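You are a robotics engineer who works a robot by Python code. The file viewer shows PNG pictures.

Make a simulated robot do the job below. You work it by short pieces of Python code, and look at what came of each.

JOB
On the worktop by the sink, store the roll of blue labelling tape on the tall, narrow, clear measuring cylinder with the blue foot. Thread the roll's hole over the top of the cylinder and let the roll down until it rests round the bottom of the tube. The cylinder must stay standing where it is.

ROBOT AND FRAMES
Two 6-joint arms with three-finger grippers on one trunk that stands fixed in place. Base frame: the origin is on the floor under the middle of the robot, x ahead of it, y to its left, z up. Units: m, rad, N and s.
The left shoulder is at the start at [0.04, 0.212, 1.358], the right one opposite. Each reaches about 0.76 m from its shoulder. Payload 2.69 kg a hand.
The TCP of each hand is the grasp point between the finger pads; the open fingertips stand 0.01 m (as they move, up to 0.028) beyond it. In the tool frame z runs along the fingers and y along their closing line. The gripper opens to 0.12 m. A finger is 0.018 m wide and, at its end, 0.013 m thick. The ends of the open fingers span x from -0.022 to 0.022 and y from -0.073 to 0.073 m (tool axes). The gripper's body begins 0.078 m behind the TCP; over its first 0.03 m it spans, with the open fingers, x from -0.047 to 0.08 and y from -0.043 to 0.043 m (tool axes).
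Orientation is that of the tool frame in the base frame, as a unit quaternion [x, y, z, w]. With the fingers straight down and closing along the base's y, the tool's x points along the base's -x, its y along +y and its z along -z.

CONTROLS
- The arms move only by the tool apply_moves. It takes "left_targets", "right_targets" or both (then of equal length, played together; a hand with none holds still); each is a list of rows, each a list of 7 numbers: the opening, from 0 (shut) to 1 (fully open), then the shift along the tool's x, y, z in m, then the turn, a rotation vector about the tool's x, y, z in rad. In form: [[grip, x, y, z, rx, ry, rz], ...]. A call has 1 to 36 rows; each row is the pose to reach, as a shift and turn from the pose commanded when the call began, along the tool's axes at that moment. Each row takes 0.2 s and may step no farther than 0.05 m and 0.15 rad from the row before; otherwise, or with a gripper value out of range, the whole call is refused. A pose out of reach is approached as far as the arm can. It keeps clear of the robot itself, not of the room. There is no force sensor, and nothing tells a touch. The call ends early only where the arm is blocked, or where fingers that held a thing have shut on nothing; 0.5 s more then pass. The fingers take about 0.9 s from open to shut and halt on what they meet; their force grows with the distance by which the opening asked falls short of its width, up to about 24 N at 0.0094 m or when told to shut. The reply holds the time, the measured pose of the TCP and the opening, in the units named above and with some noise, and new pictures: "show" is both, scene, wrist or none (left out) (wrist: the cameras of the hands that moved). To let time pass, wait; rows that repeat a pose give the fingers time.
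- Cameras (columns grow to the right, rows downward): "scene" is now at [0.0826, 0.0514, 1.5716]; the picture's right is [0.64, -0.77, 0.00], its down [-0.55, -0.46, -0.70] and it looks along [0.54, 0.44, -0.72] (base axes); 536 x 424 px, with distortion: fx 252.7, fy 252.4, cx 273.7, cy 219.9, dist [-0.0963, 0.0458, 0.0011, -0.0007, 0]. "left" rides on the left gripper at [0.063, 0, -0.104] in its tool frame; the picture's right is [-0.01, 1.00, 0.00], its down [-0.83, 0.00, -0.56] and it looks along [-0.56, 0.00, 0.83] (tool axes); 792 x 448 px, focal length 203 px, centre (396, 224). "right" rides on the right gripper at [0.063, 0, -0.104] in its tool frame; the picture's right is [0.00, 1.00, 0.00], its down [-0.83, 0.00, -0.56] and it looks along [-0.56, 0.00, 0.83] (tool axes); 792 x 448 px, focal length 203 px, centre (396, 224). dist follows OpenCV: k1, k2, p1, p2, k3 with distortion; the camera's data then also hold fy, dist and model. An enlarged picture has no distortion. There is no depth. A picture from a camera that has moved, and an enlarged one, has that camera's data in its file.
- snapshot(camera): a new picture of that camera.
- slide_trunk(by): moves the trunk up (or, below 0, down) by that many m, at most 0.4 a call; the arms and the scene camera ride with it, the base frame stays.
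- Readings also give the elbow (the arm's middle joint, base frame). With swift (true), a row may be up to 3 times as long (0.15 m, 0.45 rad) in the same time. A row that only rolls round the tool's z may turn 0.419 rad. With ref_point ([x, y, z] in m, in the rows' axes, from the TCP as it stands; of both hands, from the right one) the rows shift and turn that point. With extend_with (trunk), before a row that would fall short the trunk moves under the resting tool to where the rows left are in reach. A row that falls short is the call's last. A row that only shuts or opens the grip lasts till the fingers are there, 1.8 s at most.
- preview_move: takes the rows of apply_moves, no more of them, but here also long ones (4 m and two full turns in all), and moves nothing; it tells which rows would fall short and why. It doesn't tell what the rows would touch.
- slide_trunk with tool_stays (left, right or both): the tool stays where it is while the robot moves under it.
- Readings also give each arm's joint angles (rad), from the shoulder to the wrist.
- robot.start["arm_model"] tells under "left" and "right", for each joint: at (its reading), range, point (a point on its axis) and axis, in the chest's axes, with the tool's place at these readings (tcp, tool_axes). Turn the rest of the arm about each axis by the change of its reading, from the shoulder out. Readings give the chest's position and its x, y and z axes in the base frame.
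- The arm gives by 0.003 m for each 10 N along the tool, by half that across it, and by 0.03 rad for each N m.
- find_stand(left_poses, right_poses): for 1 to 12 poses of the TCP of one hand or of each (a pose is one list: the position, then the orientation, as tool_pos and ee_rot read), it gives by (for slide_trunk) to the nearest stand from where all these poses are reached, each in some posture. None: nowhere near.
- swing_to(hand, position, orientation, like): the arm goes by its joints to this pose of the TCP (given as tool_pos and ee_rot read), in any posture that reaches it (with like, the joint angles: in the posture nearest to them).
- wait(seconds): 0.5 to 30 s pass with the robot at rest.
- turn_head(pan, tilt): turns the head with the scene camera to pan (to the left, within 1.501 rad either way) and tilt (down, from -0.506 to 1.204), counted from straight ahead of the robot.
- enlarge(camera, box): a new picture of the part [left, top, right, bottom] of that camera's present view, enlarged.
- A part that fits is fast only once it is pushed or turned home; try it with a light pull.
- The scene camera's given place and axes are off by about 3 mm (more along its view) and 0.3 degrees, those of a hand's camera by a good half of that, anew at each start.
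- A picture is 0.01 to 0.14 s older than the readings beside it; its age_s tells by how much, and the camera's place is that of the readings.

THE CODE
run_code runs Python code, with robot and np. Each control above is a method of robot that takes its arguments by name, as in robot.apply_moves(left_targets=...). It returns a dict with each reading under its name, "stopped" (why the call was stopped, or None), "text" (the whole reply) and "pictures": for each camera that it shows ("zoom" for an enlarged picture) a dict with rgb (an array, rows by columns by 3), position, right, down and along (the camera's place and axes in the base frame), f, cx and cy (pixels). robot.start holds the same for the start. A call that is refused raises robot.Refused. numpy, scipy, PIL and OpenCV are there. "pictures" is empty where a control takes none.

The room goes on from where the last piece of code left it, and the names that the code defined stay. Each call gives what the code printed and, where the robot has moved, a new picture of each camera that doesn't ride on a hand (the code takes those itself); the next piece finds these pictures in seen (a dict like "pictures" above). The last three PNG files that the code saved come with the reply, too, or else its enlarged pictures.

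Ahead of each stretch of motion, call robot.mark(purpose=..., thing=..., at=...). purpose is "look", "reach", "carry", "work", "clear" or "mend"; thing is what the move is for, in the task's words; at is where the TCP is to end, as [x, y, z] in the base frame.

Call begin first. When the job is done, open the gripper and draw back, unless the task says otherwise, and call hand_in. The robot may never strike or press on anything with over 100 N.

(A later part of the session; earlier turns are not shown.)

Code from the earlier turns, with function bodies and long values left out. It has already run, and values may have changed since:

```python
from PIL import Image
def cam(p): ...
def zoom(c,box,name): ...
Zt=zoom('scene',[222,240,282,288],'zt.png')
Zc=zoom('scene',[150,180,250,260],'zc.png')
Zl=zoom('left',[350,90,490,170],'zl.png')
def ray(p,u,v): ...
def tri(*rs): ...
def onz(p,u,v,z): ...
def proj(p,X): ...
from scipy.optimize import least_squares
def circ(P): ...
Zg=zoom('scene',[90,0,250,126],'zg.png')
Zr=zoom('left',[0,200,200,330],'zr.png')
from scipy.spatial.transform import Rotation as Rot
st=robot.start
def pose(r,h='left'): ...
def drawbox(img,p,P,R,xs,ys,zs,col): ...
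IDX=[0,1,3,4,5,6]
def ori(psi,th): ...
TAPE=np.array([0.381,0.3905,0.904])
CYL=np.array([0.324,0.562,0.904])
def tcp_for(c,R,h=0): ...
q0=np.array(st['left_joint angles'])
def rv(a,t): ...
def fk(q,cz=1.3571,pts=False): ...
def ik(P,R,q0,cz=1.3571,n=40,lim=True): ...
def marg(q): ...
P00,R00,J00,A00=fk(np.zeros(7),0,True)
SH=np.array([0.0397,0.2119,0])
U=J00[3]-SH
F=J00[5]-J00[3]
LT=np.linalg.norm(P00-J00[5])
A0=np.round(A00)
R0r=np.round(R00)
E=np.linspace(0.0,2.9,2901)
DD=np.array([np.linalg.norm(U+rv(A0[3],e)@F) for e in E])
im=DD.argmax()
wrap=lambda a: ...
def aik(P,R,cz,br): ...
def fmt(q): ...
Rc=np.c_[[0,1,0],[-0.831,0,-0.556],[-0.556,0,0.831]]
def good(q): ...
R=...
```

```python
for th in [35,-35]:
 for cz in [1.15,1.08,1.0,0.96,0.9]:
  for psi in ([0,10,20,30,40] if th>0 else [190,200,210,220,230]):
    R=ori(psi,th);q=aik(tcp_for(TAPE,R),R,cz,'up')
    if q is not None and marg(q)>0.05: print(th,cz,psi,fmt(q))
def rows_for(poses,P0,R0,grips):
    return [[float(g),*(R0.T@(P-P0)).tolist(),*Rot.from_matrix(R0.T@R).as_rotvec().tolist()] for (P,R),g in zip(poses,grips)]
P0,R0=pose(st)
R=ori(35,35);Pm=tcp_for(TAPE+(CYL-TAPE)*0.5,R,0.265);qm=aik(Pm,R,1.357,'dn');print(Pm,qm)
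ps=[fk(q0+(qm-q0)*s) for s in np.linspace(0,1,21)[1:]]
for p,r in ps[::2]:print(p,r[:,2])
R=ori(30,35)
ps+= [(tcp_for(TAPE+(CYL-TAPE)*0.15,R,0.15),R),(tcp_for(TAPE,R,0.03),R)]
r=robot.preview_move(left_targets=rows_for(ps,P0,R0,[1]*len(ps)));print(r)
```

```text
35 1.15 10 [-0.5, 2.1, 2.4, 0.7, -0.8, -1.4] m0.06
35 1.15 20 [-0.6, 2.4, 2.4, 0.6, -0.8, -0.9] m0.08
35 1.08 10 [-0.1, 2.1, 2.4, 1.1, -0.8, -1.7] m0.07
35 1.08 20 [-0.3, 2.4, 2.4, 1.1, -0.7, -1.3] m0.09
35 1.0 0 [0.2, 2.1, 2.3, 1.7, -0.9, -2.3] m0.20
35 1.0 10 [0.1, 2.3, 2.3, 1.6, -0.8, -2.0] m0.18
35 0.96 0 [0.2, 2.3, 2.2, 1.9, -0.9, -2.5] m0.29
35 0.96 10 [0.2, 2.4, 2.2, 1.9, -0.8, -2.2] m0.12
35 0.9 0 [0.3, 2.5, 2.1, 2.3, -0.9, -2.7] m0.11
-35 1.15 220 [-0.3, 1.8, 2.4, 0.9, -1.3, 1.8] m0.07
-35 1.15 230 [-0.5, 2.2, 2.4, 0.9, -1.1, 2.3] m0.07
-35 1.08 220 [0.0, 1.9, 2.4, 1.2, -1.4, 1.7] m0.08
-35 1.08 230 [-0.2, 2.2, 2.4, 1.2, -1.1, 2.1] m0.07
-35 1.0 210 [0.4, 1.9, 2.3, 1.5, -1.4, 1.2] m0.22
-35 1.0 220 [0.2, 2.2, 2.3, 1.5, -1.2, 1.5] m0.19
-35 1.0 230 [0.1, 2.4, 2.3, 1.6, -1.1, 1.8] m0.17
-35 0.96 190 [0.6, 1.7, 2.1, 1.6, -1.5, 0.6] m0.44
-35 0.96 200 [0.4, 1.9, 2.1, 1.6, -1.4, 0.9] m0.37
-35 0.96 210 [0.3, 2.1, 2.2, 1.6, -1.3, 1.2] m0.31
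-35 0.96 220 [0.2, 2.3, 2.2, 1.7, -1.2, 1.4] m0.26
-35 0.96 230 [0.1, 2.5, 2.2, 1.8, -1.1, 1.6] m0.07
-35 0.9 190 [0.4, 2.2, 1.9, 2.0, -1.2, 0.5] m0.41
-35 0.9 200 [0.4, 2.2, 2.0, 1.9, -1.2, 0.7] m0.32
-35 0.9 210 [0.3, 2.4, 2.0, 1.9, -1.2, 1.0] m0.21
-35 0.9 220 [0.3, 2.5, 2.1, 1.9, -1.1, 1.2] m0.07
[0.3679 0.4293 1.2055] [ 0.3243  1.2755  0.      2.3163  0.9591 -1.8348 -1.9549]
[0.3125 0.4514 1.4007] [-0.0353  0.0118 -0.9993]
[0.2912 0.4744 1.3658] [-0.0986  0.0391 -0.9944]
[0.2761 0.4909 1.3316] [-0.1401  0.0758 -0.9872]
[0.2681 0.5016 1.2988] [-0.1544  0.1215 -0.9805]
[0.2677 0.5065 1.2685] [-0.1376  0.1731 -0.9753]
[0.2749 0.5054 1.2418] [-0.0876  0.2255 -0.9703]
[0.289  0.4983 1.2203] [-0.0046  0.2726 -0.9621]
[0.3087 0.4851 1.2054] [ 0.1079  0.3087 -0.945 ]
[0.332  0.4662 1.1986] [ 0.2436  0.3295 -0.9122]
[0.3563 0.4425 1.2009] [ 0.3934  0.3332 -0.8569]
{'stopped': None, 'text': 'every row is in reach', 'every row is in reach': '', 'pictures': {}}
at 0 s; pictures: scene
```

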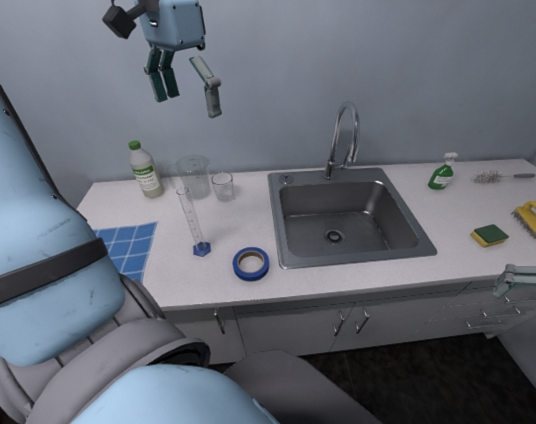

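```python
R=ori(90,35)
r=robot.preview_move(left_targets=rows_for([(tcp_for(TAPE,R,0.05),R)],P0,R0,[1]));print(r['text'])
R=ori(30,35)
r=robot.preview_move(left_targets=rows_for([(tcp_for(TAPE,R,0.05),R)],P0,R0,[1]));print(r['text'])
# model points of the hand (tool frame) for clearance from the cylinder
def hand_pts(w):
    import itertools
    pts=[]
    g=lambda a,b,n:np.linspace(a,b,n)
    pts+=list(itertools.product(g(-0.047,0.031,5),g(-0.043,0.043,5),g(-0.22,-0.078,6)))
    pts+=list(itertools.product(g(0.04,0.09,3),[-0.015,0.015],g(-0.135,-0.095,3)))
    pts+=list(itertools.product([-0.009,0.009],[-w/2-0.016],g(-0.07,0.028,8)))
    pts+=list(itertools.product([-0.022,0.022],[w/2+0.016],g(-0.07,0.028,8)))
    return np.array(pts)
def clear(P,R,w,c=None):
    c=CYL if c is None else c
    X=P+hand_pts(w)@R.T
    dr=np.linalg.norm(X[:,:2]-c[:2],axis=1)-0.0155;dz=np.maximum(X[:,2]-1.156,0)
    return np.where(dz>0,np.hypot(np.maximum(dr,0),dz),dr).min()
for psi in [10,20,30,40]:
  for h in [0.06,0.1]:
    R=ori(psi,35);Pg=tcp_for(TAPE,R,h);q1=aik(Pg,R,1.357,'dn')
    ps=[fk(q0+(q1-q0)*s) for s in np.linspace(0,1,21)]
    print(psi,h,fmt(q1),'clear',round(min(clear(p,r,0.04) for p,r in ps),3),'len',round(sum(np.linalg.norm(a[0]-b[0]) for a,b in zip(ps,ps[1:])),3),np.linalg.norm(Pg-P0))
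```

```text
left hand would fall short: row 1 (row 1: joint 2 at its end (1 is at the shoulder); short by 0.298 m and 1.117 rad; another posture of the arm reaches the last pose; with extend_with the robot looks for a place from which the rows are in reach)
left hand would fall short: row 1 (row 1: joint 2 at its end (1 is at the shoulder); short by 0.222 m and 1.309 rad; another posture of the arm reaches the last pose; with extend_with the robot looks for a place from which the rows are in reach)
10 0.06 [-0.2, 0.7, 2.2, 0.4, -1.4, -2.6] m0.31 clear -0.006 len 0.591 0.43183322936768753
10 0.1 [-0.1, 0.8, 2.3, 0.5, -1.5, -2.5] m0.22 clear 0.004 len 0.554 0.39329154844047154
20 0.06 [-0.1, 0.5, 2.2, 0.2, -1.5, -2.6] m0.33 clear -0.006 len 0.613 0.4329705005445268
20 0.1 [-0.0, 0.6, 2.3, 0.3, -1.7, -2.5] m0.23 clear 0.005 len 0.579 0.3945399326181775
30 0.06 [-0.0, 0.4, 2.1, 0.0, -1.6, -2.5] m0.37 clear -0.01 len 0.634 0.43392361198645374
30 0.1 [0.1, 0.4, 2.2, 0.1, -1.8, -2.5] m0.22 clear 0.0 len 0.603 0.39558564828359033
40 0.06 [0.1, 0.3, 2.1, -0.1, -1.7, -2.4] m0.32 clear -0.015 len 0.654 0.43466489735323416
40 0.1 [0.1, 0.3, 2.2, -0.1, -1.8, -2.5] m0.16 clear -0.01 len 0.626 0.39639863405374587
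at 0 s; pictures: scene
```

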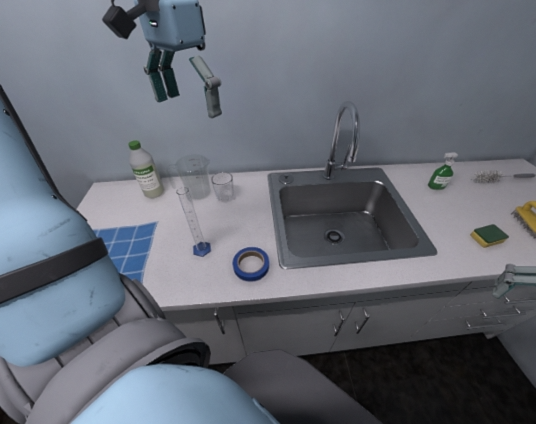

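```python
from scipy.special import comb
TH=35
def tcp_for(c,R,h=0):
    a=R[:,0].copy();a[2]=0;a/=np.linalg.norm(a)
    return c+R[:,1]*0.0465-a*0.011+np.array([0,0,0.038+h])
def bez(C,s):
    n=len(C)-1;s=np.atleast_1d(s)
    return np.array([comb(n,k)*s**k*(1-s)**(n-k) for k in range(n+1)]).T@np.array(C)
HP=hand_pts(0.05)
def clear2(P,R):
    X=P+HP@R.T
    dr=np.linalg.norm(X[:,:2]-CYL[:2],axis=1)-0.0155;dz=np.maximum(X[:,2]-1.156,0)
    return np.where(dz>0,np.hypot(np.maximum(dr,0),dz),dr).min()
RG_=ori(30,TH);Ppre=tcp_for(TAPE,RG_,0.06);q1=aik(Ppre,RG_,1.3571,'dn');q1,_=ik(Ppre,RG_,q1)
qa,_=ik(P0,R0,q0)
ss=np.linspace(0,1,21)
def cost(x):
    C=np.zeros((5,7));C[0]=qa;C[-1]=q1;C[1:4][:,IDX]=x.reshape(3,6)
    Q=bez(C,ss);ps=[fk(q) for q in Q];P=np.array([p for p,r in ps])
    W=Rot.from_matrix([b[1]@a[1].T for a,b in zip(ps,ps[1:])]).as_rotvec()
    return np.r_[np.diff(P,axis=0).ravel()*1.5,W.ravel()*0.2,np.diff(Q,axis=0).ravel()*0.07,np.diff(P,2,axis=0).ravel()*2,
      [5*max(0,0.075-clear2(p,r)) for p,r in ps],[max(0,0.09-marg(q)) for q in Q[1:]]]
x0=np.array([qa+(q1-qa)*k/4 for k in (1,2,3)])[:,IDX].ravel()
s=least_squares(cost,x0,max_nfev=40)
C=np.zeros((5,7));C[0]=qa;C[-1]=q1;C[1:4][:,IDX]=s.x.reshape(3,6)
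def resample(fn,vmax=0.042,wmax=0.135,n=200,ramp=2,extra=None):
    S=np.linspace(0,1,n);ps=[fn(s) for s in S]
    d=[max(np.linalg.norm(b[0]-a[0])/vmax,np.linalg.norm(Rot.from_matrix(b[1]@a[1].T).as_rotvec())/wmax) for a,b in zip(ps,ps[1:])]
    T=np.r_[0,np.cumsum(d)];N=int(np.ceil(T[-1]+ramp))
    v=np.minimum(1,np.minimum(np.arange(1,N+1),np.arange(N,0,-1))/(ramp+1));t=np.cumsum(v)/v.sum()*T[-1]
    sv=np.interp(t,T,S);return [fn(s) for s in sv],sv
reach,sv=resample(lambda s:fk(bez(C,s)[0]))
for (p,r),s_ in zip(reach,sv): print(p,r[:,2],fmt(bez(C,s_)[0]),round(bez(C,s_)[0][1],2),round(clear2(p,r),3))
for dy in [0,-0.003,0.003]:
    ps=[(p+[0,dy,0],r) for p,r in reach]
    print(dy,robot.preview_move(left_targets=rows_for(ps,P0,R0,[1]*len(ps)))['text'])
```

```text
[0.3259 0.4394 1.4122] [ 0.0137  0.011  -0.9998] [-0.1, 2.5, 1.3, 2.5, -1.6, -0.2] m0.06 2.5 0.238
[0.3266 0.4386 1.4001] [ 0.0379  0.0275 -0.9989] [-0.1, 2.5, 1.4, 2.5, -1.6, -0.2] m0.09 2.48 0.226
[0.3274 0.4375 1.3812] [ 0.0753  0.0483 -0.996 ] [-0.0, 2.4, 1.5, 2.4, -1.5, -0.3] m0.14 2.43 0.208
[0.3282 0.4361 1.3616] [ 0.1126  0.0635 -0.9916] [0.0, 2.4, 1.6, 2.3, -1.4, -0.3] m0.19 2.37 0.191
[0.3293 0.4344 1.3417] [ 0.1484  0.0729 -0.9862] [0.1, 2.3, 1.7, 2.2, -1.4, -0.4] m0.26 2.31 0.174
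[0.3308 0.4322 1.3218] [ 0.1816  0.0775 -0.9803] [0.1, 2.2, 1.8, 2.1, -1.3, -0.4] m0.33 2.23 0.158
[0.3327 0.4295 1.3018] [ 0.2117  0.0788 -0.9741] [0.1, 2.2, 1.9, 2.0, -1.3, -0.4] m0.41 2.15 0.145
[0.3351 0.4265 1.282 ] [ 0.239   0.0785 -0.9678] [0.1, 2.1, 2.0, 1.9, -1.3, -0.5] m0.50 2.07 0.134
[0.3379 0.4233 1.2623] [ 0.264   0.0782 -0.9613] [0.1, 2.0, 2.0, 1.8, -1.3, -0.6] m0.48 1.97 0.126
[0.3412 0.4199 1.2428] [ 0.2876  0.079  -0.9545] [0.1, 1.9, 2.1, 1.7, -1.3, -0.6] m0.43 1.88 0.122
[0.345  0.4164 1.2235] [ 0.3104  0.0815 -0.9471] [0.1, 1.8, 2.1, 1.6, -1.4, -0.7] m0.39 1.78 0.123
[0.3492 0.4126 1.2042] [ 0.333   0.0861 -0.939 ] [0.1, 1.7, 2.2, 1.5, -1.4, -0.8] m0.35 1.67 0.127
[0.3537 0.4085 1.1851] [ 0.3556  0.093  -0.93  ] [0.1, 1.6, 2.2, 1.4, -1.4, -0.9] m0.32 1.57 0.128
[0.3584 0.4039 1.1659] [ 0.378   0.1021 -0.9202] [0.1, 1.5, 2.2, 1.2, -1.5, -1.0] m0.29 1.45 0.121
[0.3631 0.3987 1.1466] [ 0.3998  0.1133 -0.9096] [0.1, 1.3, 2.2, 1.1, -1.6, -1.1] m0.27 1.33 0.112
[0.3677 0.3927 1.1269] [ 0.4203  0.1266 -0.8985] [0.1, 1.2, 2.3, 1.0, -1.6, -1.3] m0.26 1.21 0.107
[0.372  0.3859 1.1066] [ 0.4386  0.142  -0.8874] [0.1, 1.1, 2.3, 0.8, -1.7, -1.5] m0.25 1.08 0.109
[0.3761 0.378  1.0855] [ 0.4542  0.1599 -0.8764] [0.1, 0.9, 2.3, 0.7, -1.7, -1.7] m0.25 0.94 0.117
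[0.3802 0.3693 1.0636] [ 0.467   0.1816 -0.8654] [0.1, 0.8, 2.2, 0.5, -1.7, -1.9] m0.27 0.79 0.131
[0.3846 0.3604 1.0416] [ 0.4776  0.2091 -0.8534] [0.0, 0.6, 2.2, 0.4, -1.7, -2.1] m0.29 0.64 0.15
[0.3895 0.352  1.0206] [ 0.4872  0.2443 -0.8384] [0.0, 0.5, 2.2, 0.2, -1.7, -2.3] m0.33 0.5 0.161
[0.393  0.3471 1.0079] [ 0.4937  0.272  -0.826 ] [0.0, 0.4, 2.2, 0.1, -1.6, -2.4] m0.36 0.42 0.166
[0.3948 0.3448 1.002 ] [ 0.497   0.2868 -0.819 ] [0.0, 0.4, 2.1, 0.0, -1.6, -2.5] m0.38 0.38 0.169
0 left hand would fall short: row 21, 22, 23 (row 21: joint 2 at its end (1 is at the shoulder); short by 0.013 m and 0.07 rad; another posture of the arm reaches the last pose; with extend_with the robot looks for a place from which the rows are in reach)
-0.003 left hand would fall short: row 21, 22, 23 (row 21: joint 2 at its end (1 is at the shoulder); short by 0.016 m and 0.087 rad; another posture of the arm reaches the last pose; with extend_with the robot looks for a place from which the rows are in reach)
0.003 every row is in reach
at 0 s; pictures: scene
```

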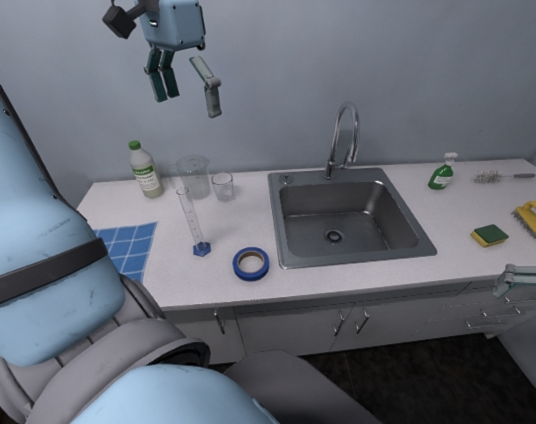

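```python
N=len(reach)
bump=np.sin(np.pi*(np.arange(1,N+1)/N)**1.2)**2
for dy in [0.001,0.002,0.003,0.004,0.005,0.006,0.008,0.01,0.013]:
    ps=[(p+np.array([-0.6,1,0])*dy*b,r) for (p,r),b in zip(reach,bump)]
    print(dy,robot.preview_move(left_targets=rows_for(ps,P0,R0,[1]*len(ps)))['text'][:170])
```

```text
0.001 every row is in reach
0.002 every row is in reach
0.003 every row is in reach
0.004 left hand would fall short: row 13, 14 (row 13: the arm can't take that pose from this posture; short by 0.02 m and 0.122 rad; another posture of the arm reaches the last
0.005 left hand would fall short: row 12, 13, 14 (row 12: the arm can't take that pose from this posture; short by 0.01 m and 0.07 rad; another posture of the arm reaches the l
0.006 left hand would fall short: row 12, 13, 14, 15 (row 12: the arm can't take that pose from this posture; short by 0.01 m and 0.07 rad; another posture of the arm reaches t
0.008 left hand would fall short: row 12, 13, 14, 15 (row 12: the arm can't take that pose from this posture; short by 0.019 m and 0.122 rad; another posture of the arm reaches
0.01 left hand would fall short: row 11, 12, 13, 14, 15 (row 11: the arm can't take that pose from this posture; short by 0.008 m and 0.052 rad; another posture of the arm rea
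0.013 left hand would fall short: row 11, 12, 13, 14, 15, 16 (row 11: the arm can't take that pose from this posture; short by 0.015 m and 0.105 rad; another posture of the arm
at 0 s; pictures: scene
```

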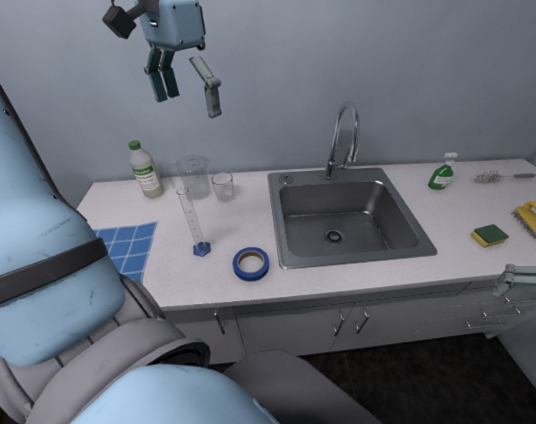

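```python
def slack(P,R,cz=1.3571):
    W=P-R[:,2]*LT-SH-[0,0,cz];return np.hypot(W[1]-0.293,np.hypot(W[0],W[2])-0.0278)-np.linalg.norm(F)
def rollclear(c,h):
    dr=np.linalg.norm(c[:2]-CYL[:2])-0.0565-0.0155;dz=h-0.252
    return np.hypot(max(dr,0),max(dz,0)) if (dr>0 or dz>0) else max(dr,dz)
def plan_carry(c0,c1,hT=0.272,psi0=30,cz=1.3571):
    ss=np.linspace(0,1,41)
    def mk(x):
        K=np.zeros((6,4));K[0]=[*c0[:2],0,psi0];K[1]=[*c0[:2],x[0],x[1]];K[2:5]=x[2:14].reshape(3,4);K[5]=[*c1[:2],hT,x[14]];return K
    def cost(x):
        B=bez(mk(x),ss);out=[];P=[]
        for b in B:
            R=ori(b[3],TH);c=np.array([b[0],b[1],0.904]);p=tcp_for(c,R,b[2]);P.append(p)
            sl=slack(p,R,cz);q=aik(p,R,cz,'dn')
            need=0.02+0.02*np.clip((0.265-b[2])/0.03,0,1)
            out+=[20*max(0,0.0085-sl),0 if q is None else 1.0*max(0,0.08-marg(q)),8*max(0,need-rollclear(c,b[2]))]
        P=np.array(P)
        return np.r_[out,np.diff(P,axis=0).ravel(),np.diff(B[:,3])*0.002,np.diff(P,2,axis=0).ravel()*3]
    d=c1-c0
    x0=np.r_[0.07,25,[*(c0+0.1*d)[:2],0.2,20],[*(c0+0.3*d)[:2],0.28,25],[*(c0+0.7*d)[:2],hT,45],59.5]
    s=least_squares(cost,x0,x_scale=np.r_[.01,2,[.01,.01,.01,2]*3,2],max_nfev=60);return mk(s.x)
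Rtop=ori(60,TH)
K=plan_carry(TAPE,CYL+0.005*Rtop[:,1]);print(K)
def cpose(K,s):
    b=bez(K,s)[0];R=ori(b[3],TH);return tcp_for(np.array([b[0],b[1],0.904]),R,b[2]),R
carry,sv=resample(lambda s:cpose(K,s),vmax=0.05,ramp=0)
for (p,r),s_ in zip(carry,sv):
    b=bez(K,s_)[0];print(p,b[2:],fmt(aik(p,r,1.3571,'dn')),round(slack(p,r),4),round(rollclear(b,b[2]),3))
reach2=[(p+np.array([-0.6,1,0])*0.0022*b,r) for (p,r),b in zip(reach,bump)]
allp=reach2+[(tcp_for(TAPE,RG_),RG_)]+carry+[(tcp_for(CYL+0.005*Rtop[:,1],ori(63,TH),0.2),ori(63,TH)),(tcp_for(CYL,ori(63,TH)),ori(63,TH))]
print(len(allp),robot.preview_move(left_targets=rows_for(allp,P0,R0,[1]*len(allp)))['text'])
```

```text
[[ 0.381   0.3905  0.     30.    ]
 [ 0.381   0.3905  0.0848 29.8883]
 [ 0.3609  0.4629  0.1209 43.6249]
 [ 0.4028  0.4239  0.3099 12.9946]
 [ 0.3562  0.5078  0.2835 40.5878]
 [ 0.3283  0.5595  0.272  59.2041]]
[0.3939 0.3529 0.9895] [ 0.0475 31.104 ] [-0.0, 0.4, 2.1, 0.0, -1.6, -2.5] m0.42 0.115 0.101
[0.3928 0.368  1.0355] [ 0.0935 32.2035] [0.1, 0.5, 2.2, 0.2, -1.7, -2.4] m0.29 0.087 0.086
[0.3921 0.3826 1.0816] [ 0.1396 32.1269] [0.1, 0.7, 2.3, 0.3, -1.8, -2.3] m0.17 0.0617 0.072
[0.3913 0.3968 1.1278] [ 0.1858 31.5625] [0.2, 0.9, 2.3, 0.5, -1.9, -2.2] m0.11 0.041 0.059
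[0.3893 0.4143 1.1728] [ 0.2308 32.0137] [0.3, 1.0, 2.3, 0.7, -1.9, -2.1] m0.09 0.0259 0.042
[0.3836 0.4439 1.2094] [ 0.2674 36.7464] [0.4, 1.2, 2.2, 0.9, -1.9, -2.1] m0.08 0.016 0.02
[0.3764 0.474  1.2194] [ 0.2774 44.2326] [0.4, 1.2, 2.2, 0.9, -1.9, -2.0] m0.09 0.0115 0.025
[0.3695 0.5007 1.2184] [ 0.2764 51.7183] [0.4, 1.3, 2.1, 0.9, -1.9, -1.9] m0.10 0.0092 0.024
[0.3626 0.5262 1.214 ] [ 0.272  59.2041] [0.4, 1.3, 2.0, 0.8, -1.9, -1.9] m0.11 0.0085 0.02
35 every row is in reach
at 0 s; pictures: scene
```

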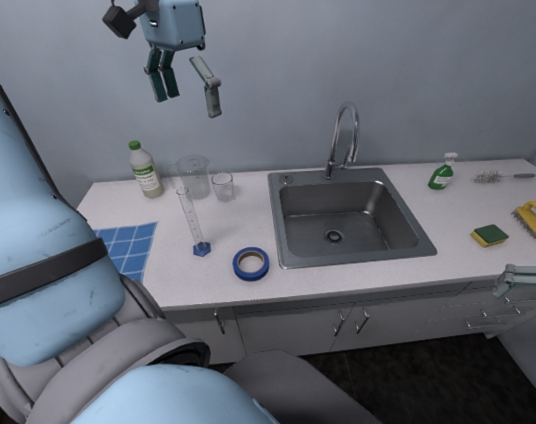

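```python
CMD=[P0.copy(),R0.copy()]
def go(poses,grips,show='wrist'):
    if np.isscalar(grips):grips=[grips]*len(poses)
    r=robot.apply_moves(left_targets=rows_for(poses,CMD[0],CMD[1],grips),show=show)
    print(r['text']);
    if r['stopped'] is None: CMD[0],CMD[1]=poses[-1][0].copy(),poses[-1][1].copy()
    P,R=pose(r);print('err',P-poses[-1][0],Rot.from_matrix(R@poses[-1][1].T).as_rotvec())
    return r
reach2=[(p,Rot.from_matrix(r).as_matrix()) for p,r in reach2]
robot.mark(purpose='reach',thing='roll of blue labelling tape',at=tcp_for(TAPE,RG_).tolist())
g=np.interp(np.arange(N),[0,12],[0.95,0.35])
r1=go(reach2,g)
L1=r1['pictures']['left'];Image.fromarray(L1['rgb']).save('l1.png')
```

```text
time_s: 5.0
left_tool_pos: [0.3941, 0.3413, 1.0017]
left_ee_rot: [0.922, 0.245, 0.289, -0.078]
left_grip_width: 0.0424
left_joint angles: [0.009, 0.358, 0.0, 2.136, 0.019, -1.628, -2.522]
left_elbow: [0.0696, 0.316, 1.0828]
right_tool_pos: [0.5529, -0.2128, 1.1367]
right_ee_rot: [0.0, 1.0, 0.0, 0.0]
right_grip_width: 0.1199
right_joint angles: [1.211, 0.0, 0.0, 0.796, 0.0, -2.007, 0.0]
right_elbow: [0.3258, -0.2143, 1.2821]
left joints allow a turn about the tool's z of: [0.349, -5.411]
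trunk travel left (down, up): [-0.484, 0.013]
chest position: [0.0, -0.0004, 1.3573]
chest axes: [[1.0, 0.0, -0.0002], [0.0, 1.0, 0.0002], [0.0002, -0.0002, 1.0]]
head pan, tilt: [0.688, 0.799]
err [-0.0007 -0.0035 -0.0003] [ 0.0005  0.0038 -0.0033]
at 5 s; pictures: scene, l1.png
```

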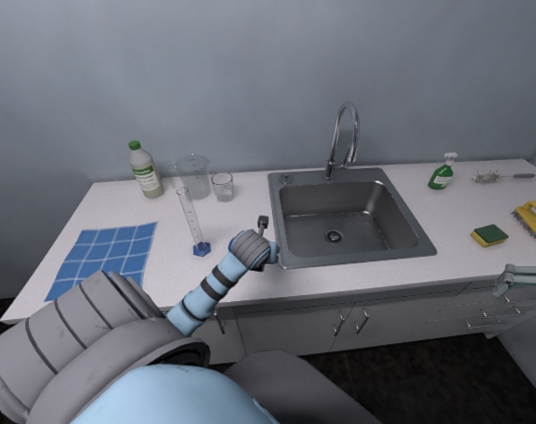

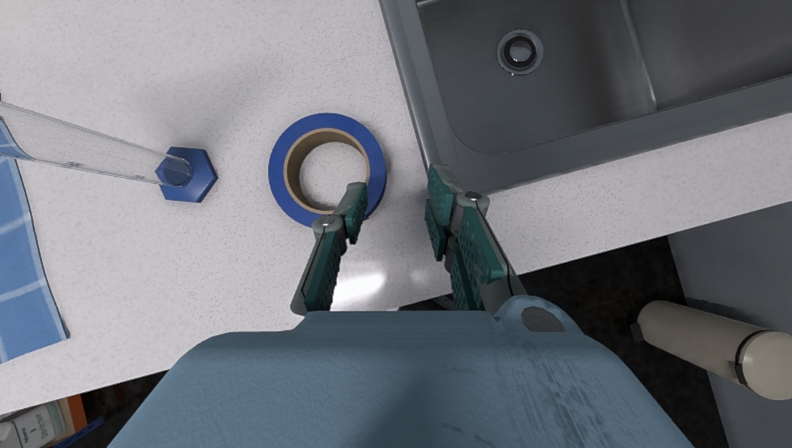

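```python
print(cam(L1))
Z1=zoom('left',[230,105,460,235],'z1.png')
Z1f=zoom('left',[120,135,252,210],'z1f.png')
def ringfit(p,c,z,r0,kind,skip=None):
    # radial edge search between blue and cardboard (core outer edge)
    img=p['rgb'].astype(float);sig=img[...,2]-img[...,0]
    from scipy.ndimage import map_coordinates
    pts=[]
    for a in np.radians(np.arange(0,360,4)):
        rr=np.linspace(r0-0.005,r0+0.006,221)
        X=np.c_[c[0]+rr*np.cos(a),c[1]+rr*np.sin(a),np.full(len(rr),z)];uv=proj(p,X)
        s=map_coordinates(sig,[uv[:,1],uv[:,0]],order=1)
        hi=np.median(s[-20:]);i0=s.argmin();lo=s[i0]
        if hi<35 or lo>-8: continue
        k=np.where(s<(hi+lo)/2)[0][-1];pts.append(uv[k])
    return np.array(pts)
E0=ringfit(Zl,[0.3796,0.391],0.9287,0.0414,0);Es=ringfit(Zt,[0.384,0.3899],0.9287,0.0414,0)
c=onz(L1,327,171,0.9287);print(c)
E1=ringfit(Z1,c,0.9287,0.0414,0)
for z in [0.924,0.926,0.928,0.930]:
    print(z)
    for p,Ee in [(Zl,E0),(Zt,Es),(Z1,E1)]: print('   ',len(Ee),circ([onz(p,*e,z) for e in Ee]))
```

```text
{'position': [0.3881, 0.3374, 1.1242], 'right': [0.4953, -0.8686, -0.0082], 'down': [-0.8686, -0.4952, -0.0188], 'along': [0.0123, 0.0164, -0.9998], 'f': 203.3, 'cx': 396.0, 'cy': 224.0, 'age_s': 0.048, 'rgb': (448, 792, 3)}
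z1.png {'position': [0.3879, 0.3379, 1.1242], 'right': [0.4962, -0.8682, -0.0065], 'down': [-0.8681, -0.496, -0.0195], 'along': [0.0137, 0.0153, -0.9998], 'f': 699.9, 'cx': 571.6, 'cy': 409.9, 'age_s': 0.051, 'rgb': (448, 792, 3)}
z1f.png {'position': [0.3879, 0.3379, 1.1242], 'right': [0.4962, -0.8682, -0.0065], 'down': [-0.8681, -0.496, -0.0195], 'along': [0.0137, 0.0153, -0.9998], 'f': 1214.2, 'cx': 1650.4, 'cy': 531.6, 'age_s': 0.051, 'rgb': (448, 792, 3)}
[0.402  0.4242 0.9287]
0.924
    90 (array([0.3804, 0.3903]), np.float64(0.041706352652303984), np.float64(3.324462851777511e-05))
    90 (array([0.3863, 0.3928]), np.float64(0.041572012407620824), np.float64(4.794678234904807e-05))
    4 (array([0.4221, 0.4586]), np.float64(0.042910315919020434), np.float64(1.5332181472545475e-05))
0.926
    90 (array([0.38  , 0.3904]), np.float64(0.04156721552918817), np.float64(3.313372066617095e-05))
    90 (array([0.3853, 0.3918]), np.float64(0.04144362447554158), np.float64(4.7798707048407383e-05))
    4 (array([0.4218, 0.4574]), np.float64(0.04248164143432026), np.float64(1.5179012826459765e-05))
0.928
    90 (array([0.3796, 0.3906]), np.float64(0.04142807840608138), np.float64(3.302281281456838e-05))
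    90 (array([0.3844, 0.3907]), np.float64(0.04131523654345846), np.float64(4.765063174776366e-05))
    4 (array([0.4214, 0.4562]), np.float64(0.04205296694961288), np.float64(1.5025844180386045e-05))
0.93
    90 (array([0.3792, 0.3908]), np.float64(0.04128894128297328), np.float64(3.291190496296542e-05))
    90 (array([0.3835, 0.3897]), np.float64(0.04118684861137985), np.float64(4.750255644711441e-05))
    4 (array([0.4211, 0.455 ]), np.float64(0.04162429246489606), np.float64(1.487267553430237e-05))
at 5 s; pictures: z1.png, z1f.png
```

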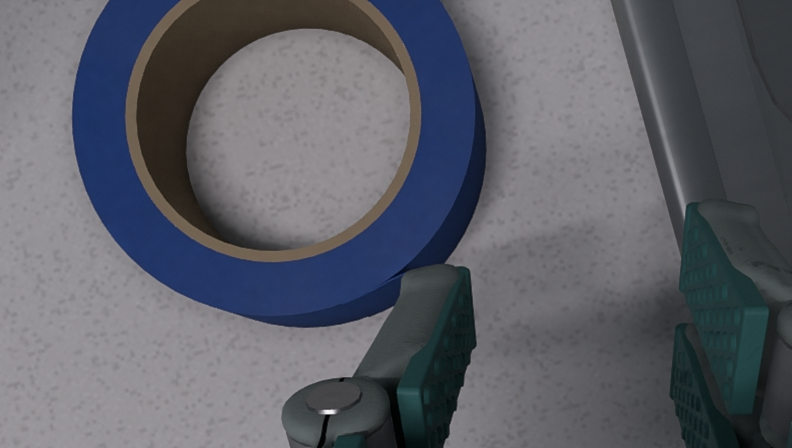

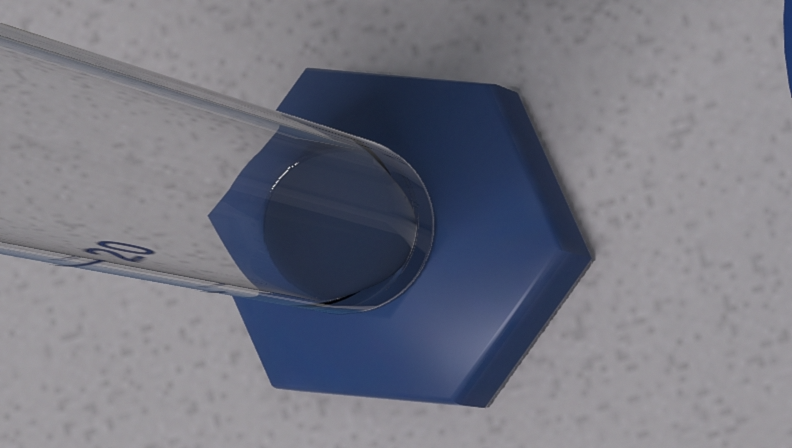

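```python
r=robot.snapshot(camera='left');L2=r['pictures']['left'];print(r['text']);Image.fromarray(L2['rgb']).save('l2.png')
Z2=zoom('left',[190,65,440,207],'z2.png')
Zs2=zoom('scene',[170,170,300,273],'zs2.png')
c=onz(L2,309,137,0.9287);print(c)
E1=ringfit(Z1,c,0.9287,0.0414,0);E2=ringfit(Z2,c,0.9287,0.0414,0)
for z in [0.926,0.928,0.930]:
    print(z)
    for p,Ee in [(Zl,E0),(Z1,E1),(Z2,E2)]: print('   ',len(Ee),circ([onz(p,*e,z) for e in Ee]))
```

```text
taken
z2.png {'position': [0.3879, 0.3379, 1.1242], 'right': [0.4962, -0.8682, -0.0065], 'down': [-0.8681, -0.496, -0.0195], 'along': [0.0137, 0.0153, -0.9998], 'f': 641.3, 'cx': 651.5, 'cy': 501.6, 'age_s': 0.051, 'rgb': (448, 792, 3)}
zs2.png {'position': [0.0826, 0.0514, 1.5718], 'right': [0.635, -0.7725, 0.0], 'down': [-0.5537, -0.4551, -0.6973], 'along': [0.5387, 0.4428, -0.7168], 'f': 1012.8, 'cx': 426.5, 'cy': 204.2, 'age_s': 0.023, 'rgb': (421, 536, 3)}
[0.4221 0.4564 0.9287]
0.926
    90 (array([0.38  , 0.3904]), np.float64(0.04156721552918817), np.float64(3.313372066617095e-05))
    66 (array([0.4218, 0.4574]), np.float64(0.04250863987606237), np.float64(4.304960969305309e-05))
    90 (array([0.4218, 0.4574]), np.float64(0.042524489436033194), np.float64(4.039857399433775e-05))
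0.928
    90 (array([0.3796, 0.3906]), np.float64(0.04142807840608138), np.float64(3.302281281456838e-05))
    66 (array([0.4215, 0.4562]), np.float64(0.04207969295501445), np.float64(4.2615203944385696e-05))
    90 (array([0.4215, 0.4562]), np.float64(0.04209538257997148), np.float64(3.999091936271013e-05))
0.93
    90 (array([0.3792, 0.3908]), np.float64(0.04128894128297328), np.float64(3.291190496296542e-05))
    66 (array([0.4211, 0.455 ]), np.float64(0.041650746033964514), np.float64(4.218079819571716e-05))
    90 (array([0.4211, 0.455 ]), np.float64(0.04166627572390526), np.float64(3.958326473108212e-05))
at 5 s; pictures: l2.png, z2.png, zs2.png
```

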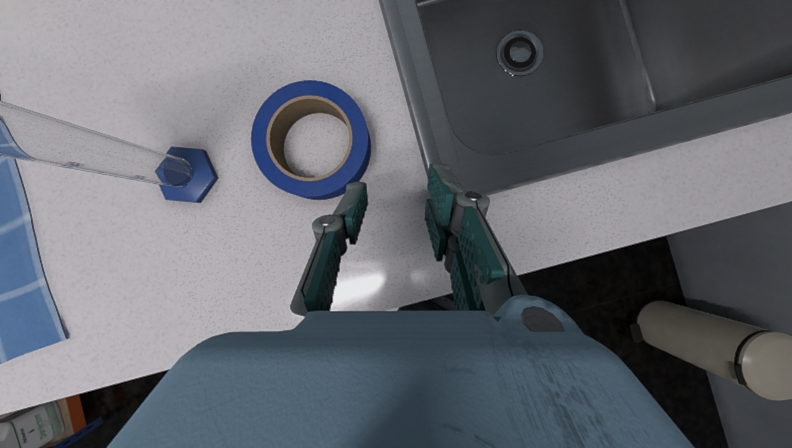

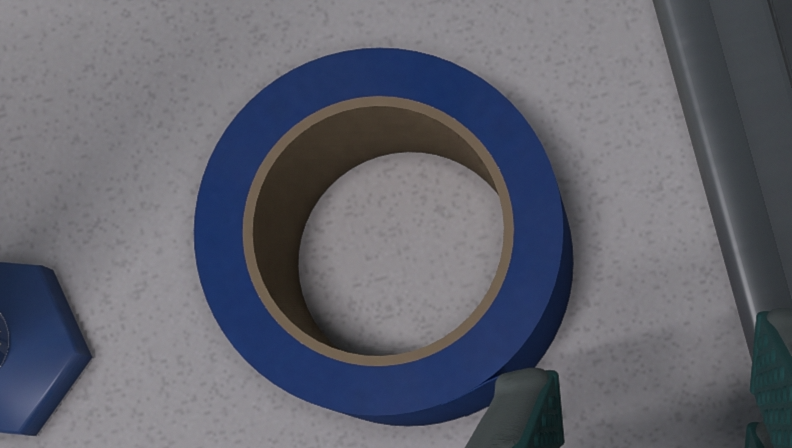

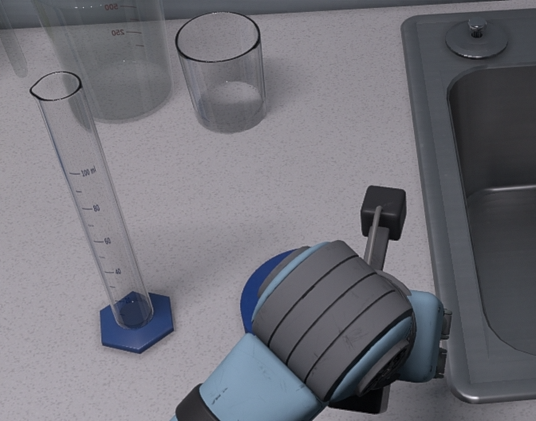

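```python
Z3=robot.enlarge(camera='left',box=[190,65,440,207])['pictures']['zoom']
E3=ringfit(Z3,c,0.9287,0.0414,0);print(circ([onz(Z3,*e,0.93) for e in E3]))
Zf=zoom('left',[330,155,500,270],'zf.png')
def adj(p,d):
    A=np.c_[p['right'],p['down'],p['along']];A2=A@Rot.from_rotvec(d[3:]).as_matrix()
    return dict(p,position=np.array(p['position'])+A@d[:3],right=A2[:,0],down=A2[:,1],along=A2[:,2])
hexobs=[(Zc,'s',{0:(289,396),1:(237,386),2:(235,347),4:(325,329),5:(330,367)}),
        (Zl,'l',{0:(467,98),1:(536,63),2:(588,110),4:(508,216),5:(456,175)}),
        (Z1f,'l',{1:(272,387),3:(307,68)})]
def ba(x,pr=False):
    ds,dl=x[:6],x[6:12];c0=x[12:14];c1=x[14:16];zt,rr=x[16:18];cy=x[18:20];ztop,rh,ah,th=x[20:24]
    D={'s':ds,'l':dl};out=[ds/[.002,.002,.004,.004,.004,.004],dl/[.0012,.0012,.002,.0022,.0022,.0022]]
    for p,k,Ee,cc in [(Zl,'l',E0,c0),(Zt,'s',Es,c0),(Z2,'l',E2,c1)]:
        q=adj(p,D[k]);m,r_,_=circ([onz(q,*e,zt) for e in Ee[::3]]);out+=[(m-cc)/0.0007,[(r_-rr)/0.00007]]
    for p,k,o in hexobs:
        q=adj(p,D[k])
        for i,uv in o.items():
            a=ah-i*np.pi/3;out.append((onz(q,*uv,zt-0.0243+th)[:2]-cy-rh*np.array([np.cos(a),np.sin(a)]))/0.0012)
    q=adj(Z1f,dl)
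    for i,uv in {0:(488,407),5:(594,259),4:(518,92)}.items():
        a=ah-i*np.pi/3;out.append((onz(q,*uv,zt-0.0243)[:2]-cy-rh*np.array([np.cos(a),np.sin(a)]))/0.0008)
    out+=[(onz(adj(Zc,ds),182,58,ztop)[:2]-cy)/0.001,(onz(adj(Zl,dl),674,236,ztop)[:2]-cy)/0.001]
    return np.concatenate(out)
x0=np.r_[np.zeros(12),0.38,0.39,0.421,0.455,0.93,0.0412,0.324,0.562,1.156,0.0335,np.radians(-122),0.005]
s=least_squares(ba,x0,x_scale=0.001);sd=np.sqrt(np.diag(np.linalg.inv(s.jac.T@s.jac)))
print(s.x[:12],s.x[12:],sd[12:],s.cost,sep='\n');BA=s.x
```

```text
(array([0.4211, 0.455 ]), np.float64(0.04166626054106794), np.float64(4.122650399727524e-05))
zf.png {'position': [0.3879, 0.3379, 1.1242], 'right': [0.4962, -0.8682, -0.0065], 'down': [-0.8681, -0.496, -0.0195], 'along': [0.0137, 0.0153, -0.9998], 'f': 791.9, 'cx': 322.0, 'cy': 268.8, 'age_s': 0.051, 'rgb': (448, 792, 3)}
[-0.0005  0.0004 -0.0021 -0.0004 -0.0024  0.0002 -0.0005  0.0006  0.001
 -0.0011 -0.0011 -0.0004]
[ 0.3805  0.3899  0.4197  0.454   0.9312  0.0412  0.3242  0.5611  1.1565
  0.0328 -2.1808  0.0053]
[0.0009 0.0008 0.001  0.0009 0.0018 0.0001 0.0007 0.0007 0.0018 0.0003
 0.0091 0.0008]
3.753762742423813
at 5 s; pictures: zf.png
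```

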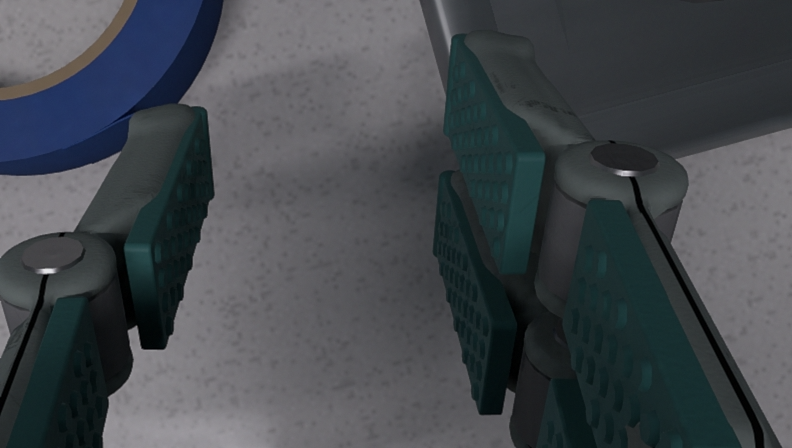

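```python
P1,R1=pose(r1)
def intool(p,u,v,y,P,R):
    o,d=ray(p,u,v);o=R.T@(o-P);d=R.T@d;return o+d*(y-o[1])/d[1]
Zfa=adj(Zf,BA[6:12])
for n,uv,y in [('single hi',(208,108),-0.0212),('single lo',(215,194),-0.0212),('up hi',(451,36),0.0212),('up lo',(444,132),0.0212),('low hi',(439,173),0.0212),('low lo',(433,250),0.0212),('single base hi',(156,238),-0.0212),('single base lo',(166,345),-0.0212)]:
    print(n,intool(Zfa,*uv,y,P1,R1))
ZW=0.906
TAPE=np.array([0.420,0.454,ZW]);CYL=np.array([0.3242,0.5611,ZW])
K=plan_carry(TAPE,CYL+0.005*Rtop[:,1],hT=0.274);print(K)
carry,sv=resample(lambda s:cpose(K,s),vmax=0.035,ramp=2)
for (p,r),s_ in zip(carry,sv):
    b=bez(K,s_)[0];print(p,b[2:],fmt(aik(p,r,1.3571,'dn')),round(slack(p,r),4),round(rollclear(b,b[2]),3))
CMD=[P1.copy(),R1.copy()]
allp=[(tcp_for(TAPE,RG_),RG_)]+carry+[(tcp_for(CYL+0.005*Rtop[:,1],ori(62,TH),h),ori(62,TH)) for h in [0.24,0.2,0.15,0.1,0]]
print(robot.preview_move(left_targets=rows_for(allp,*CMD,[0.3]*len(allp)))['text'])
```

```text
single hi [ 0.0106 -0.0212  0.0241]
single lo [-0.0058 -0.0212  0.0234]
up hi [0.0193 0.0212 0.0355]
up lo [0.0018 0.0212 0.0338]
low hi [-0.0077  0.0212  0.0355]
low lo [-0.0249  0.0212  0.0345]
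single base hi [ 0.0138 -0.0212 -0.0237]
single base lo [-0.0005 -0.0212 -0.0263]
[[ 0.42    0.454   0.     30.    ]
 [ 0.42    0.454   0.0832 31.1133]
 [ 0.3998  0.497   0.1228 39.061 ]
 [ 0.4681  0.4692  0.2981 22.1423]
 [ 0.3889  0.5342  0.2832 34.5181]
 [ 0.3285  0.5586  0.274  58.8915]]
[0.4337 0.4086 0.9535] [ 0.0115 30.2073] [0.1, 0.5, 1.8, 0.2, -1.3, -2.5] m0.48 0.1298 0.071
[0.4335 0.4111 0.9765] [ 0.0345 30.8344] [0.1, 0.5, 1.8, 0.2, -1.4, -2.5] m0.51 0.1172 0.069
[0.4333 0.4173 1.0106] [ 0.0686 31.7854] [0.1, 0.6, 1.9, 0.3, -1.5, -2.5] m0.52 0.0995 0.064
[0.4341 0.4241 1.0446] [ 0.1026 32.2922] [0.2, 0.7, 1.9, 0.3, -1.6, -2.4] m0.42 0.084 0.06
[0.4355 0.4305 1.0786] [ 0.1366 32.3446] [0.2, 0.7, 2.0, 0.4, -1.7, -2.4] m0.34 0.0712 0.056
[0.4366 0.437  1.1127] [ 0.1707 32.1856] [0.3, 0.8, 2.0, 0.5, -1.7, -2.4] m0.26 0.0607 0.053
[0.4361 0.4445 1.1465] [ 0.2045 32.2052] [0.4, 0.9, 2.0, 0.6, -1.8, -2.4] m0.19 0.0521 0.048
[0.4317 0.4549 1.1792] [ 0.2372 33.118 ] [0.5, 0.9, 2.0, 0.6, -1.9, -2.4] m0.13 0.0441 0.038
[0.4193 0.4715 1.2066] [ 0.2646 36.5043] [0.5, 1.0, 2.0, 0.7, -1.9, -2.3] m0.09 0.0338 0.021
[0.398  0.4933 1.2187] [ 0.2767 43.5701] [0.5, 1.1, 2.0, 0.8, -1.9, -2.2] m0.09 0.0211 0.025
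[0.3787 0.5112 1.2188] [ 0.2768 51.2302] [0.4, 1.2, 2.0, 0.8, -1.9, -2.0] m0.11 0.0125 0.025
[0.3677 0.5209 1.217 ] [ 0.275  56.3374] [0.4, 1.3, 2.0, 0.8, -1.9, -1.9] m0.11 0.0093 0.023
[0.3627 0.5252 1.216 ] [ 0.274  58.8915] [0.4, 1.3, 2.0, 0.8, -1.9, -1.9] m0.10 0.0085 0.022
every row is in reach
at 5 s; pictures: scene
```

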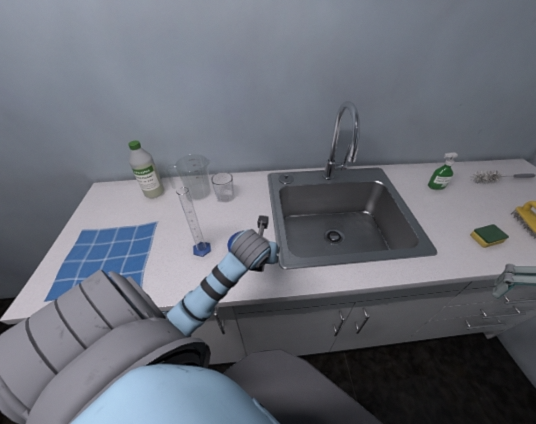

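```python
from scipy.spatial.transform import Slerp
def slerp(Ra,Rb,s): return Rot.from_rotvec(Rot.from_matrix(Rb@Ra.T).as_rotvec()*s).as_matrix()@Ra
Pg=tcp_for(TAPE,RG_);print(Pg)
Cb=[P1,Pg+[-0.008,-0.006,0.06],Pg+[-0.004,-0.002,0.05],Pg]
ps,_=resample(lambda s:(bez(Cb,s)[0],slerp(R1,RG_,s)),vmax=0.022,ramp=2)
for p,r in ps:print(p,(p-Pg)@RG_[:,1])
robot.mark(purpose='reach',thing='roll of blue labelling tape',at=Pg.tolist())
r2=go(ps,0.35)
L3=r2['pictures']['left'];Image.fromarray(L3['rgb']).save('l3.png')
Z4=zoom('left',[200,110,520,291],'z4.png')
E4=ringfit(Z4,TAPE,0.931,0.0412,0)
for z in [0.929,0.931,0.933]:print(z,len(E4),circ([onz(adj(Z4,BA[6:12]),*e,z) for e in E4]))
```

```text
[0.4337 0.4082 0.944 ]
[0.3971 0.3471 1.0019] 0.034655080187825746
[0.4031 0.3586 1.002 ] 0.027695024870590303
[0.4123 0.3758 1.0009] 0.01740110144923337
[0.4215 0.3922 0.996 ] 0.007782114497498612
[0.4286 0.4033 0.9822] 0.0016482604187847338
[0.4319 0.4071 0.9634] 9.745190192512107e-05
[0.4332 0.4079 0.9505] -2.2542179203479074e-05
[0.4337 0.4082 0.944 ] 0.0
time_s: 7.3
left_tool_pos: [0.4331, 0.4086, 0.9459]
left_ee_rot: [0.92, 0.249, 0.294, -0.077]
left_grip_width: 0.0424
left_joint angles: [0.059, 0.492, 0.0, 1.731, 0.155, -1.26, -2.517]
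left_elbow: [0.079, 0.3531, 1.1019]
right_tool_pos: [0.5525, -0.2127, 1.1369]
right_ee_rot: [0.0, 1.0, 0.0, 0.0]
right_grip_width: 0.1199
right_joint angles: [1.211, 0.0, 0.0, 0.796, 0.0, -2.007, 0.0]
right_elbow: [0.3258, -0.2143, 1.2821]
left joints allow a turn about the tool's z of: [0.349, -5.411]
trunk travel left (down, up): [-0.484, 0.013]
chest position: [-0.0005, -0.0003, 1.3573]
chest axes: [[1.0, 0.0, 0.0002], [0.0, 1.0, 0.0001], [-0.0002, -0.0001, 1.0]]
head pan, tilt: [0.688, 0.799]
err [-0.0006  0.0004  0.0019] [-0.0008 -0.008   0.0035]
z4.png {'position': [0.425, 0.4053, 1.0671], 'right': [0.4991, -0.8666, 0.0036], 'down': [-0.8662, -0.499, -0.0263], 'along': [0.0246, 0.0101, -0.9997], 'f': 503.1, 'cx': 485.1, 'cy': 282.2, 'age_s': 0.033, 'rgb': (448, 792, 3)}
0.929 64 (array([0.4201, 0.4549]), np.float64(0.04169936476183435), np.float64(2.2687332683579064e-05))
0.931 64 (array([0.4201, 0.4542]), np.float64(0.04109110014903345), np.float64(2.2356394749413212e-05))
0.933 64 (array([0.4202, 0.4534]), np.float64(0.04048283553623775), np.float64(2.2025456815255443e-05))
at 7 s; pictures: scene, l3.png, z4.png
```

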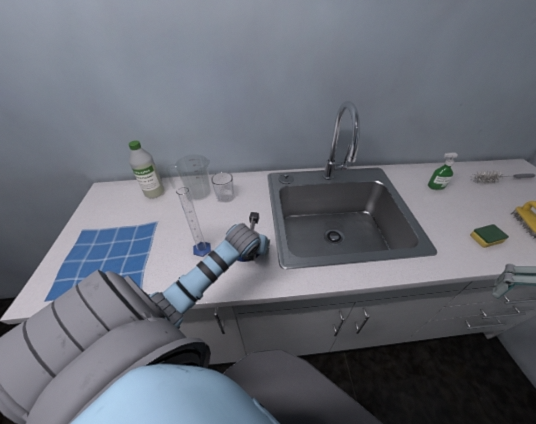

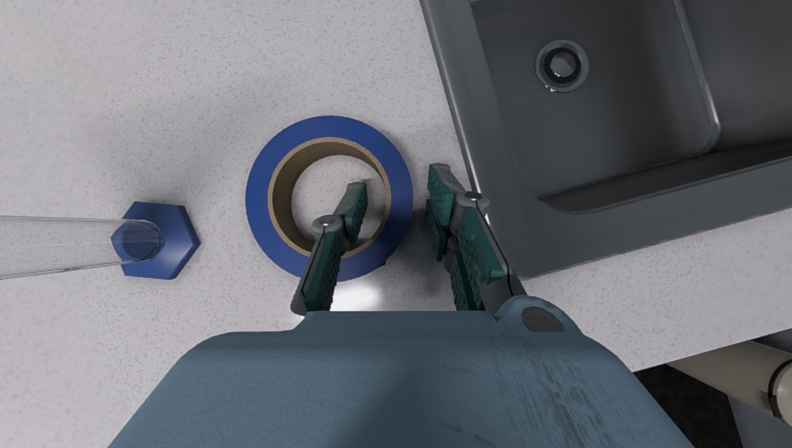

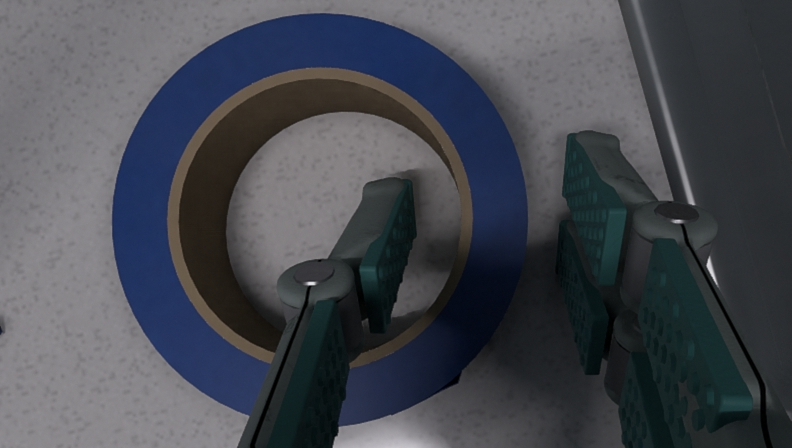

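```python
r3=go([(Pg+[0,0,-0.001],RG_),(Pg+[0,0,-0.001],RG_)],[0.25,0.0])
Z5=zoom('left',[200,110,520,291],'z5.png')
def fit_roll(p,c,z):
    q=adj(p,BA[6:12]);Ee=ringfit(q,c,z,0.0412,0)
    def f(x):
        n=np.array([x[3],x[4],1.]);out=[]
        for e in Ee:
            o,d=ray(q,*e);X=o+d*((x[:3]-o)@n)/(d@n);out.append(np.linalg.norm(X-x[:3])-0.0412)
        return out
    s=least_squares(f,[c[0],c[1],z,0,0],x_scale=[.001,.001,.001,.01,.01],loss='soft_l1',f_scale=0.0001)
    print('n',len(Ee),'centre',s.x[:3],'tilt',s.x[3:],'rms',np.std(s.fun));return s.x
fit_roll(Z4,TAPE,0.931);G5=fit_roll(Z5,TAPE,0.931)
```

```text
time_s: 8.8
left_tool_pos: [0.4336, 0.4081, 0.9458]
left_ee_rot: [0.92, 0.247, 0.293, -0.076]
left_grip_width: 0.0189
left_joint angles: [0.059, 0.489, 0.0, 1.73, 0.154, -1.258, -2.52]
left_elbow: [0.079, 0.3531, 1.1019]
right_tool_pos: [0.5525, -0.2131, 1.1369]
right_ee_rot: [0.0, 1.0, 0.0, 0.0]
right_grip_width: 0.1199
right_joint angles: [1.211, 0.0, 0.0, 0.794, 0.0, -2.007, 0.0]
right_elbow: [0.3258, -0.2143, 1.2821]
left joints allow a turn about the tool's z of: [0.349, -5.411]
trunk travel left (down, up): [-0.484, 0.013]
chest position: [0.0, -0.0005, 1.3585]
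chest axes: [[1.0, 0.0, 0.0003], [0.0, 1.0, 0.0005], [-0.0003, -0.0005, 1.0]]
head pan, tilt: [0.688, 0.799]
err [-0.0001 -0.0001  0.0028] [-0.002  -0.0063 -0.0006]
z5.png {'position': [0.4249, 0.4046, 1.0672], 'right': [0.4967, -0.8679, 0.0026], 'down': [-0.8675, -0.4966, -0.0286], 'along': [0.0261, 0.012, -0.9996], 'f': 503.1, 'cx': 485.1, 'cy': 282.2, 'age_s': 0.043, 'rgb': (448, 792, 3)}
n 64 centre [0.4201 0.4543 0.9307] tilt [-0.0005  0.0003] rms 2.4694758984451268e-05
n 67 centre [0.4197 0.4546 0.931 ] tilt [-0.001   0.0002] rms 2.5287962360331324e-05
at 9 s; pictures: scene, z5.png
```

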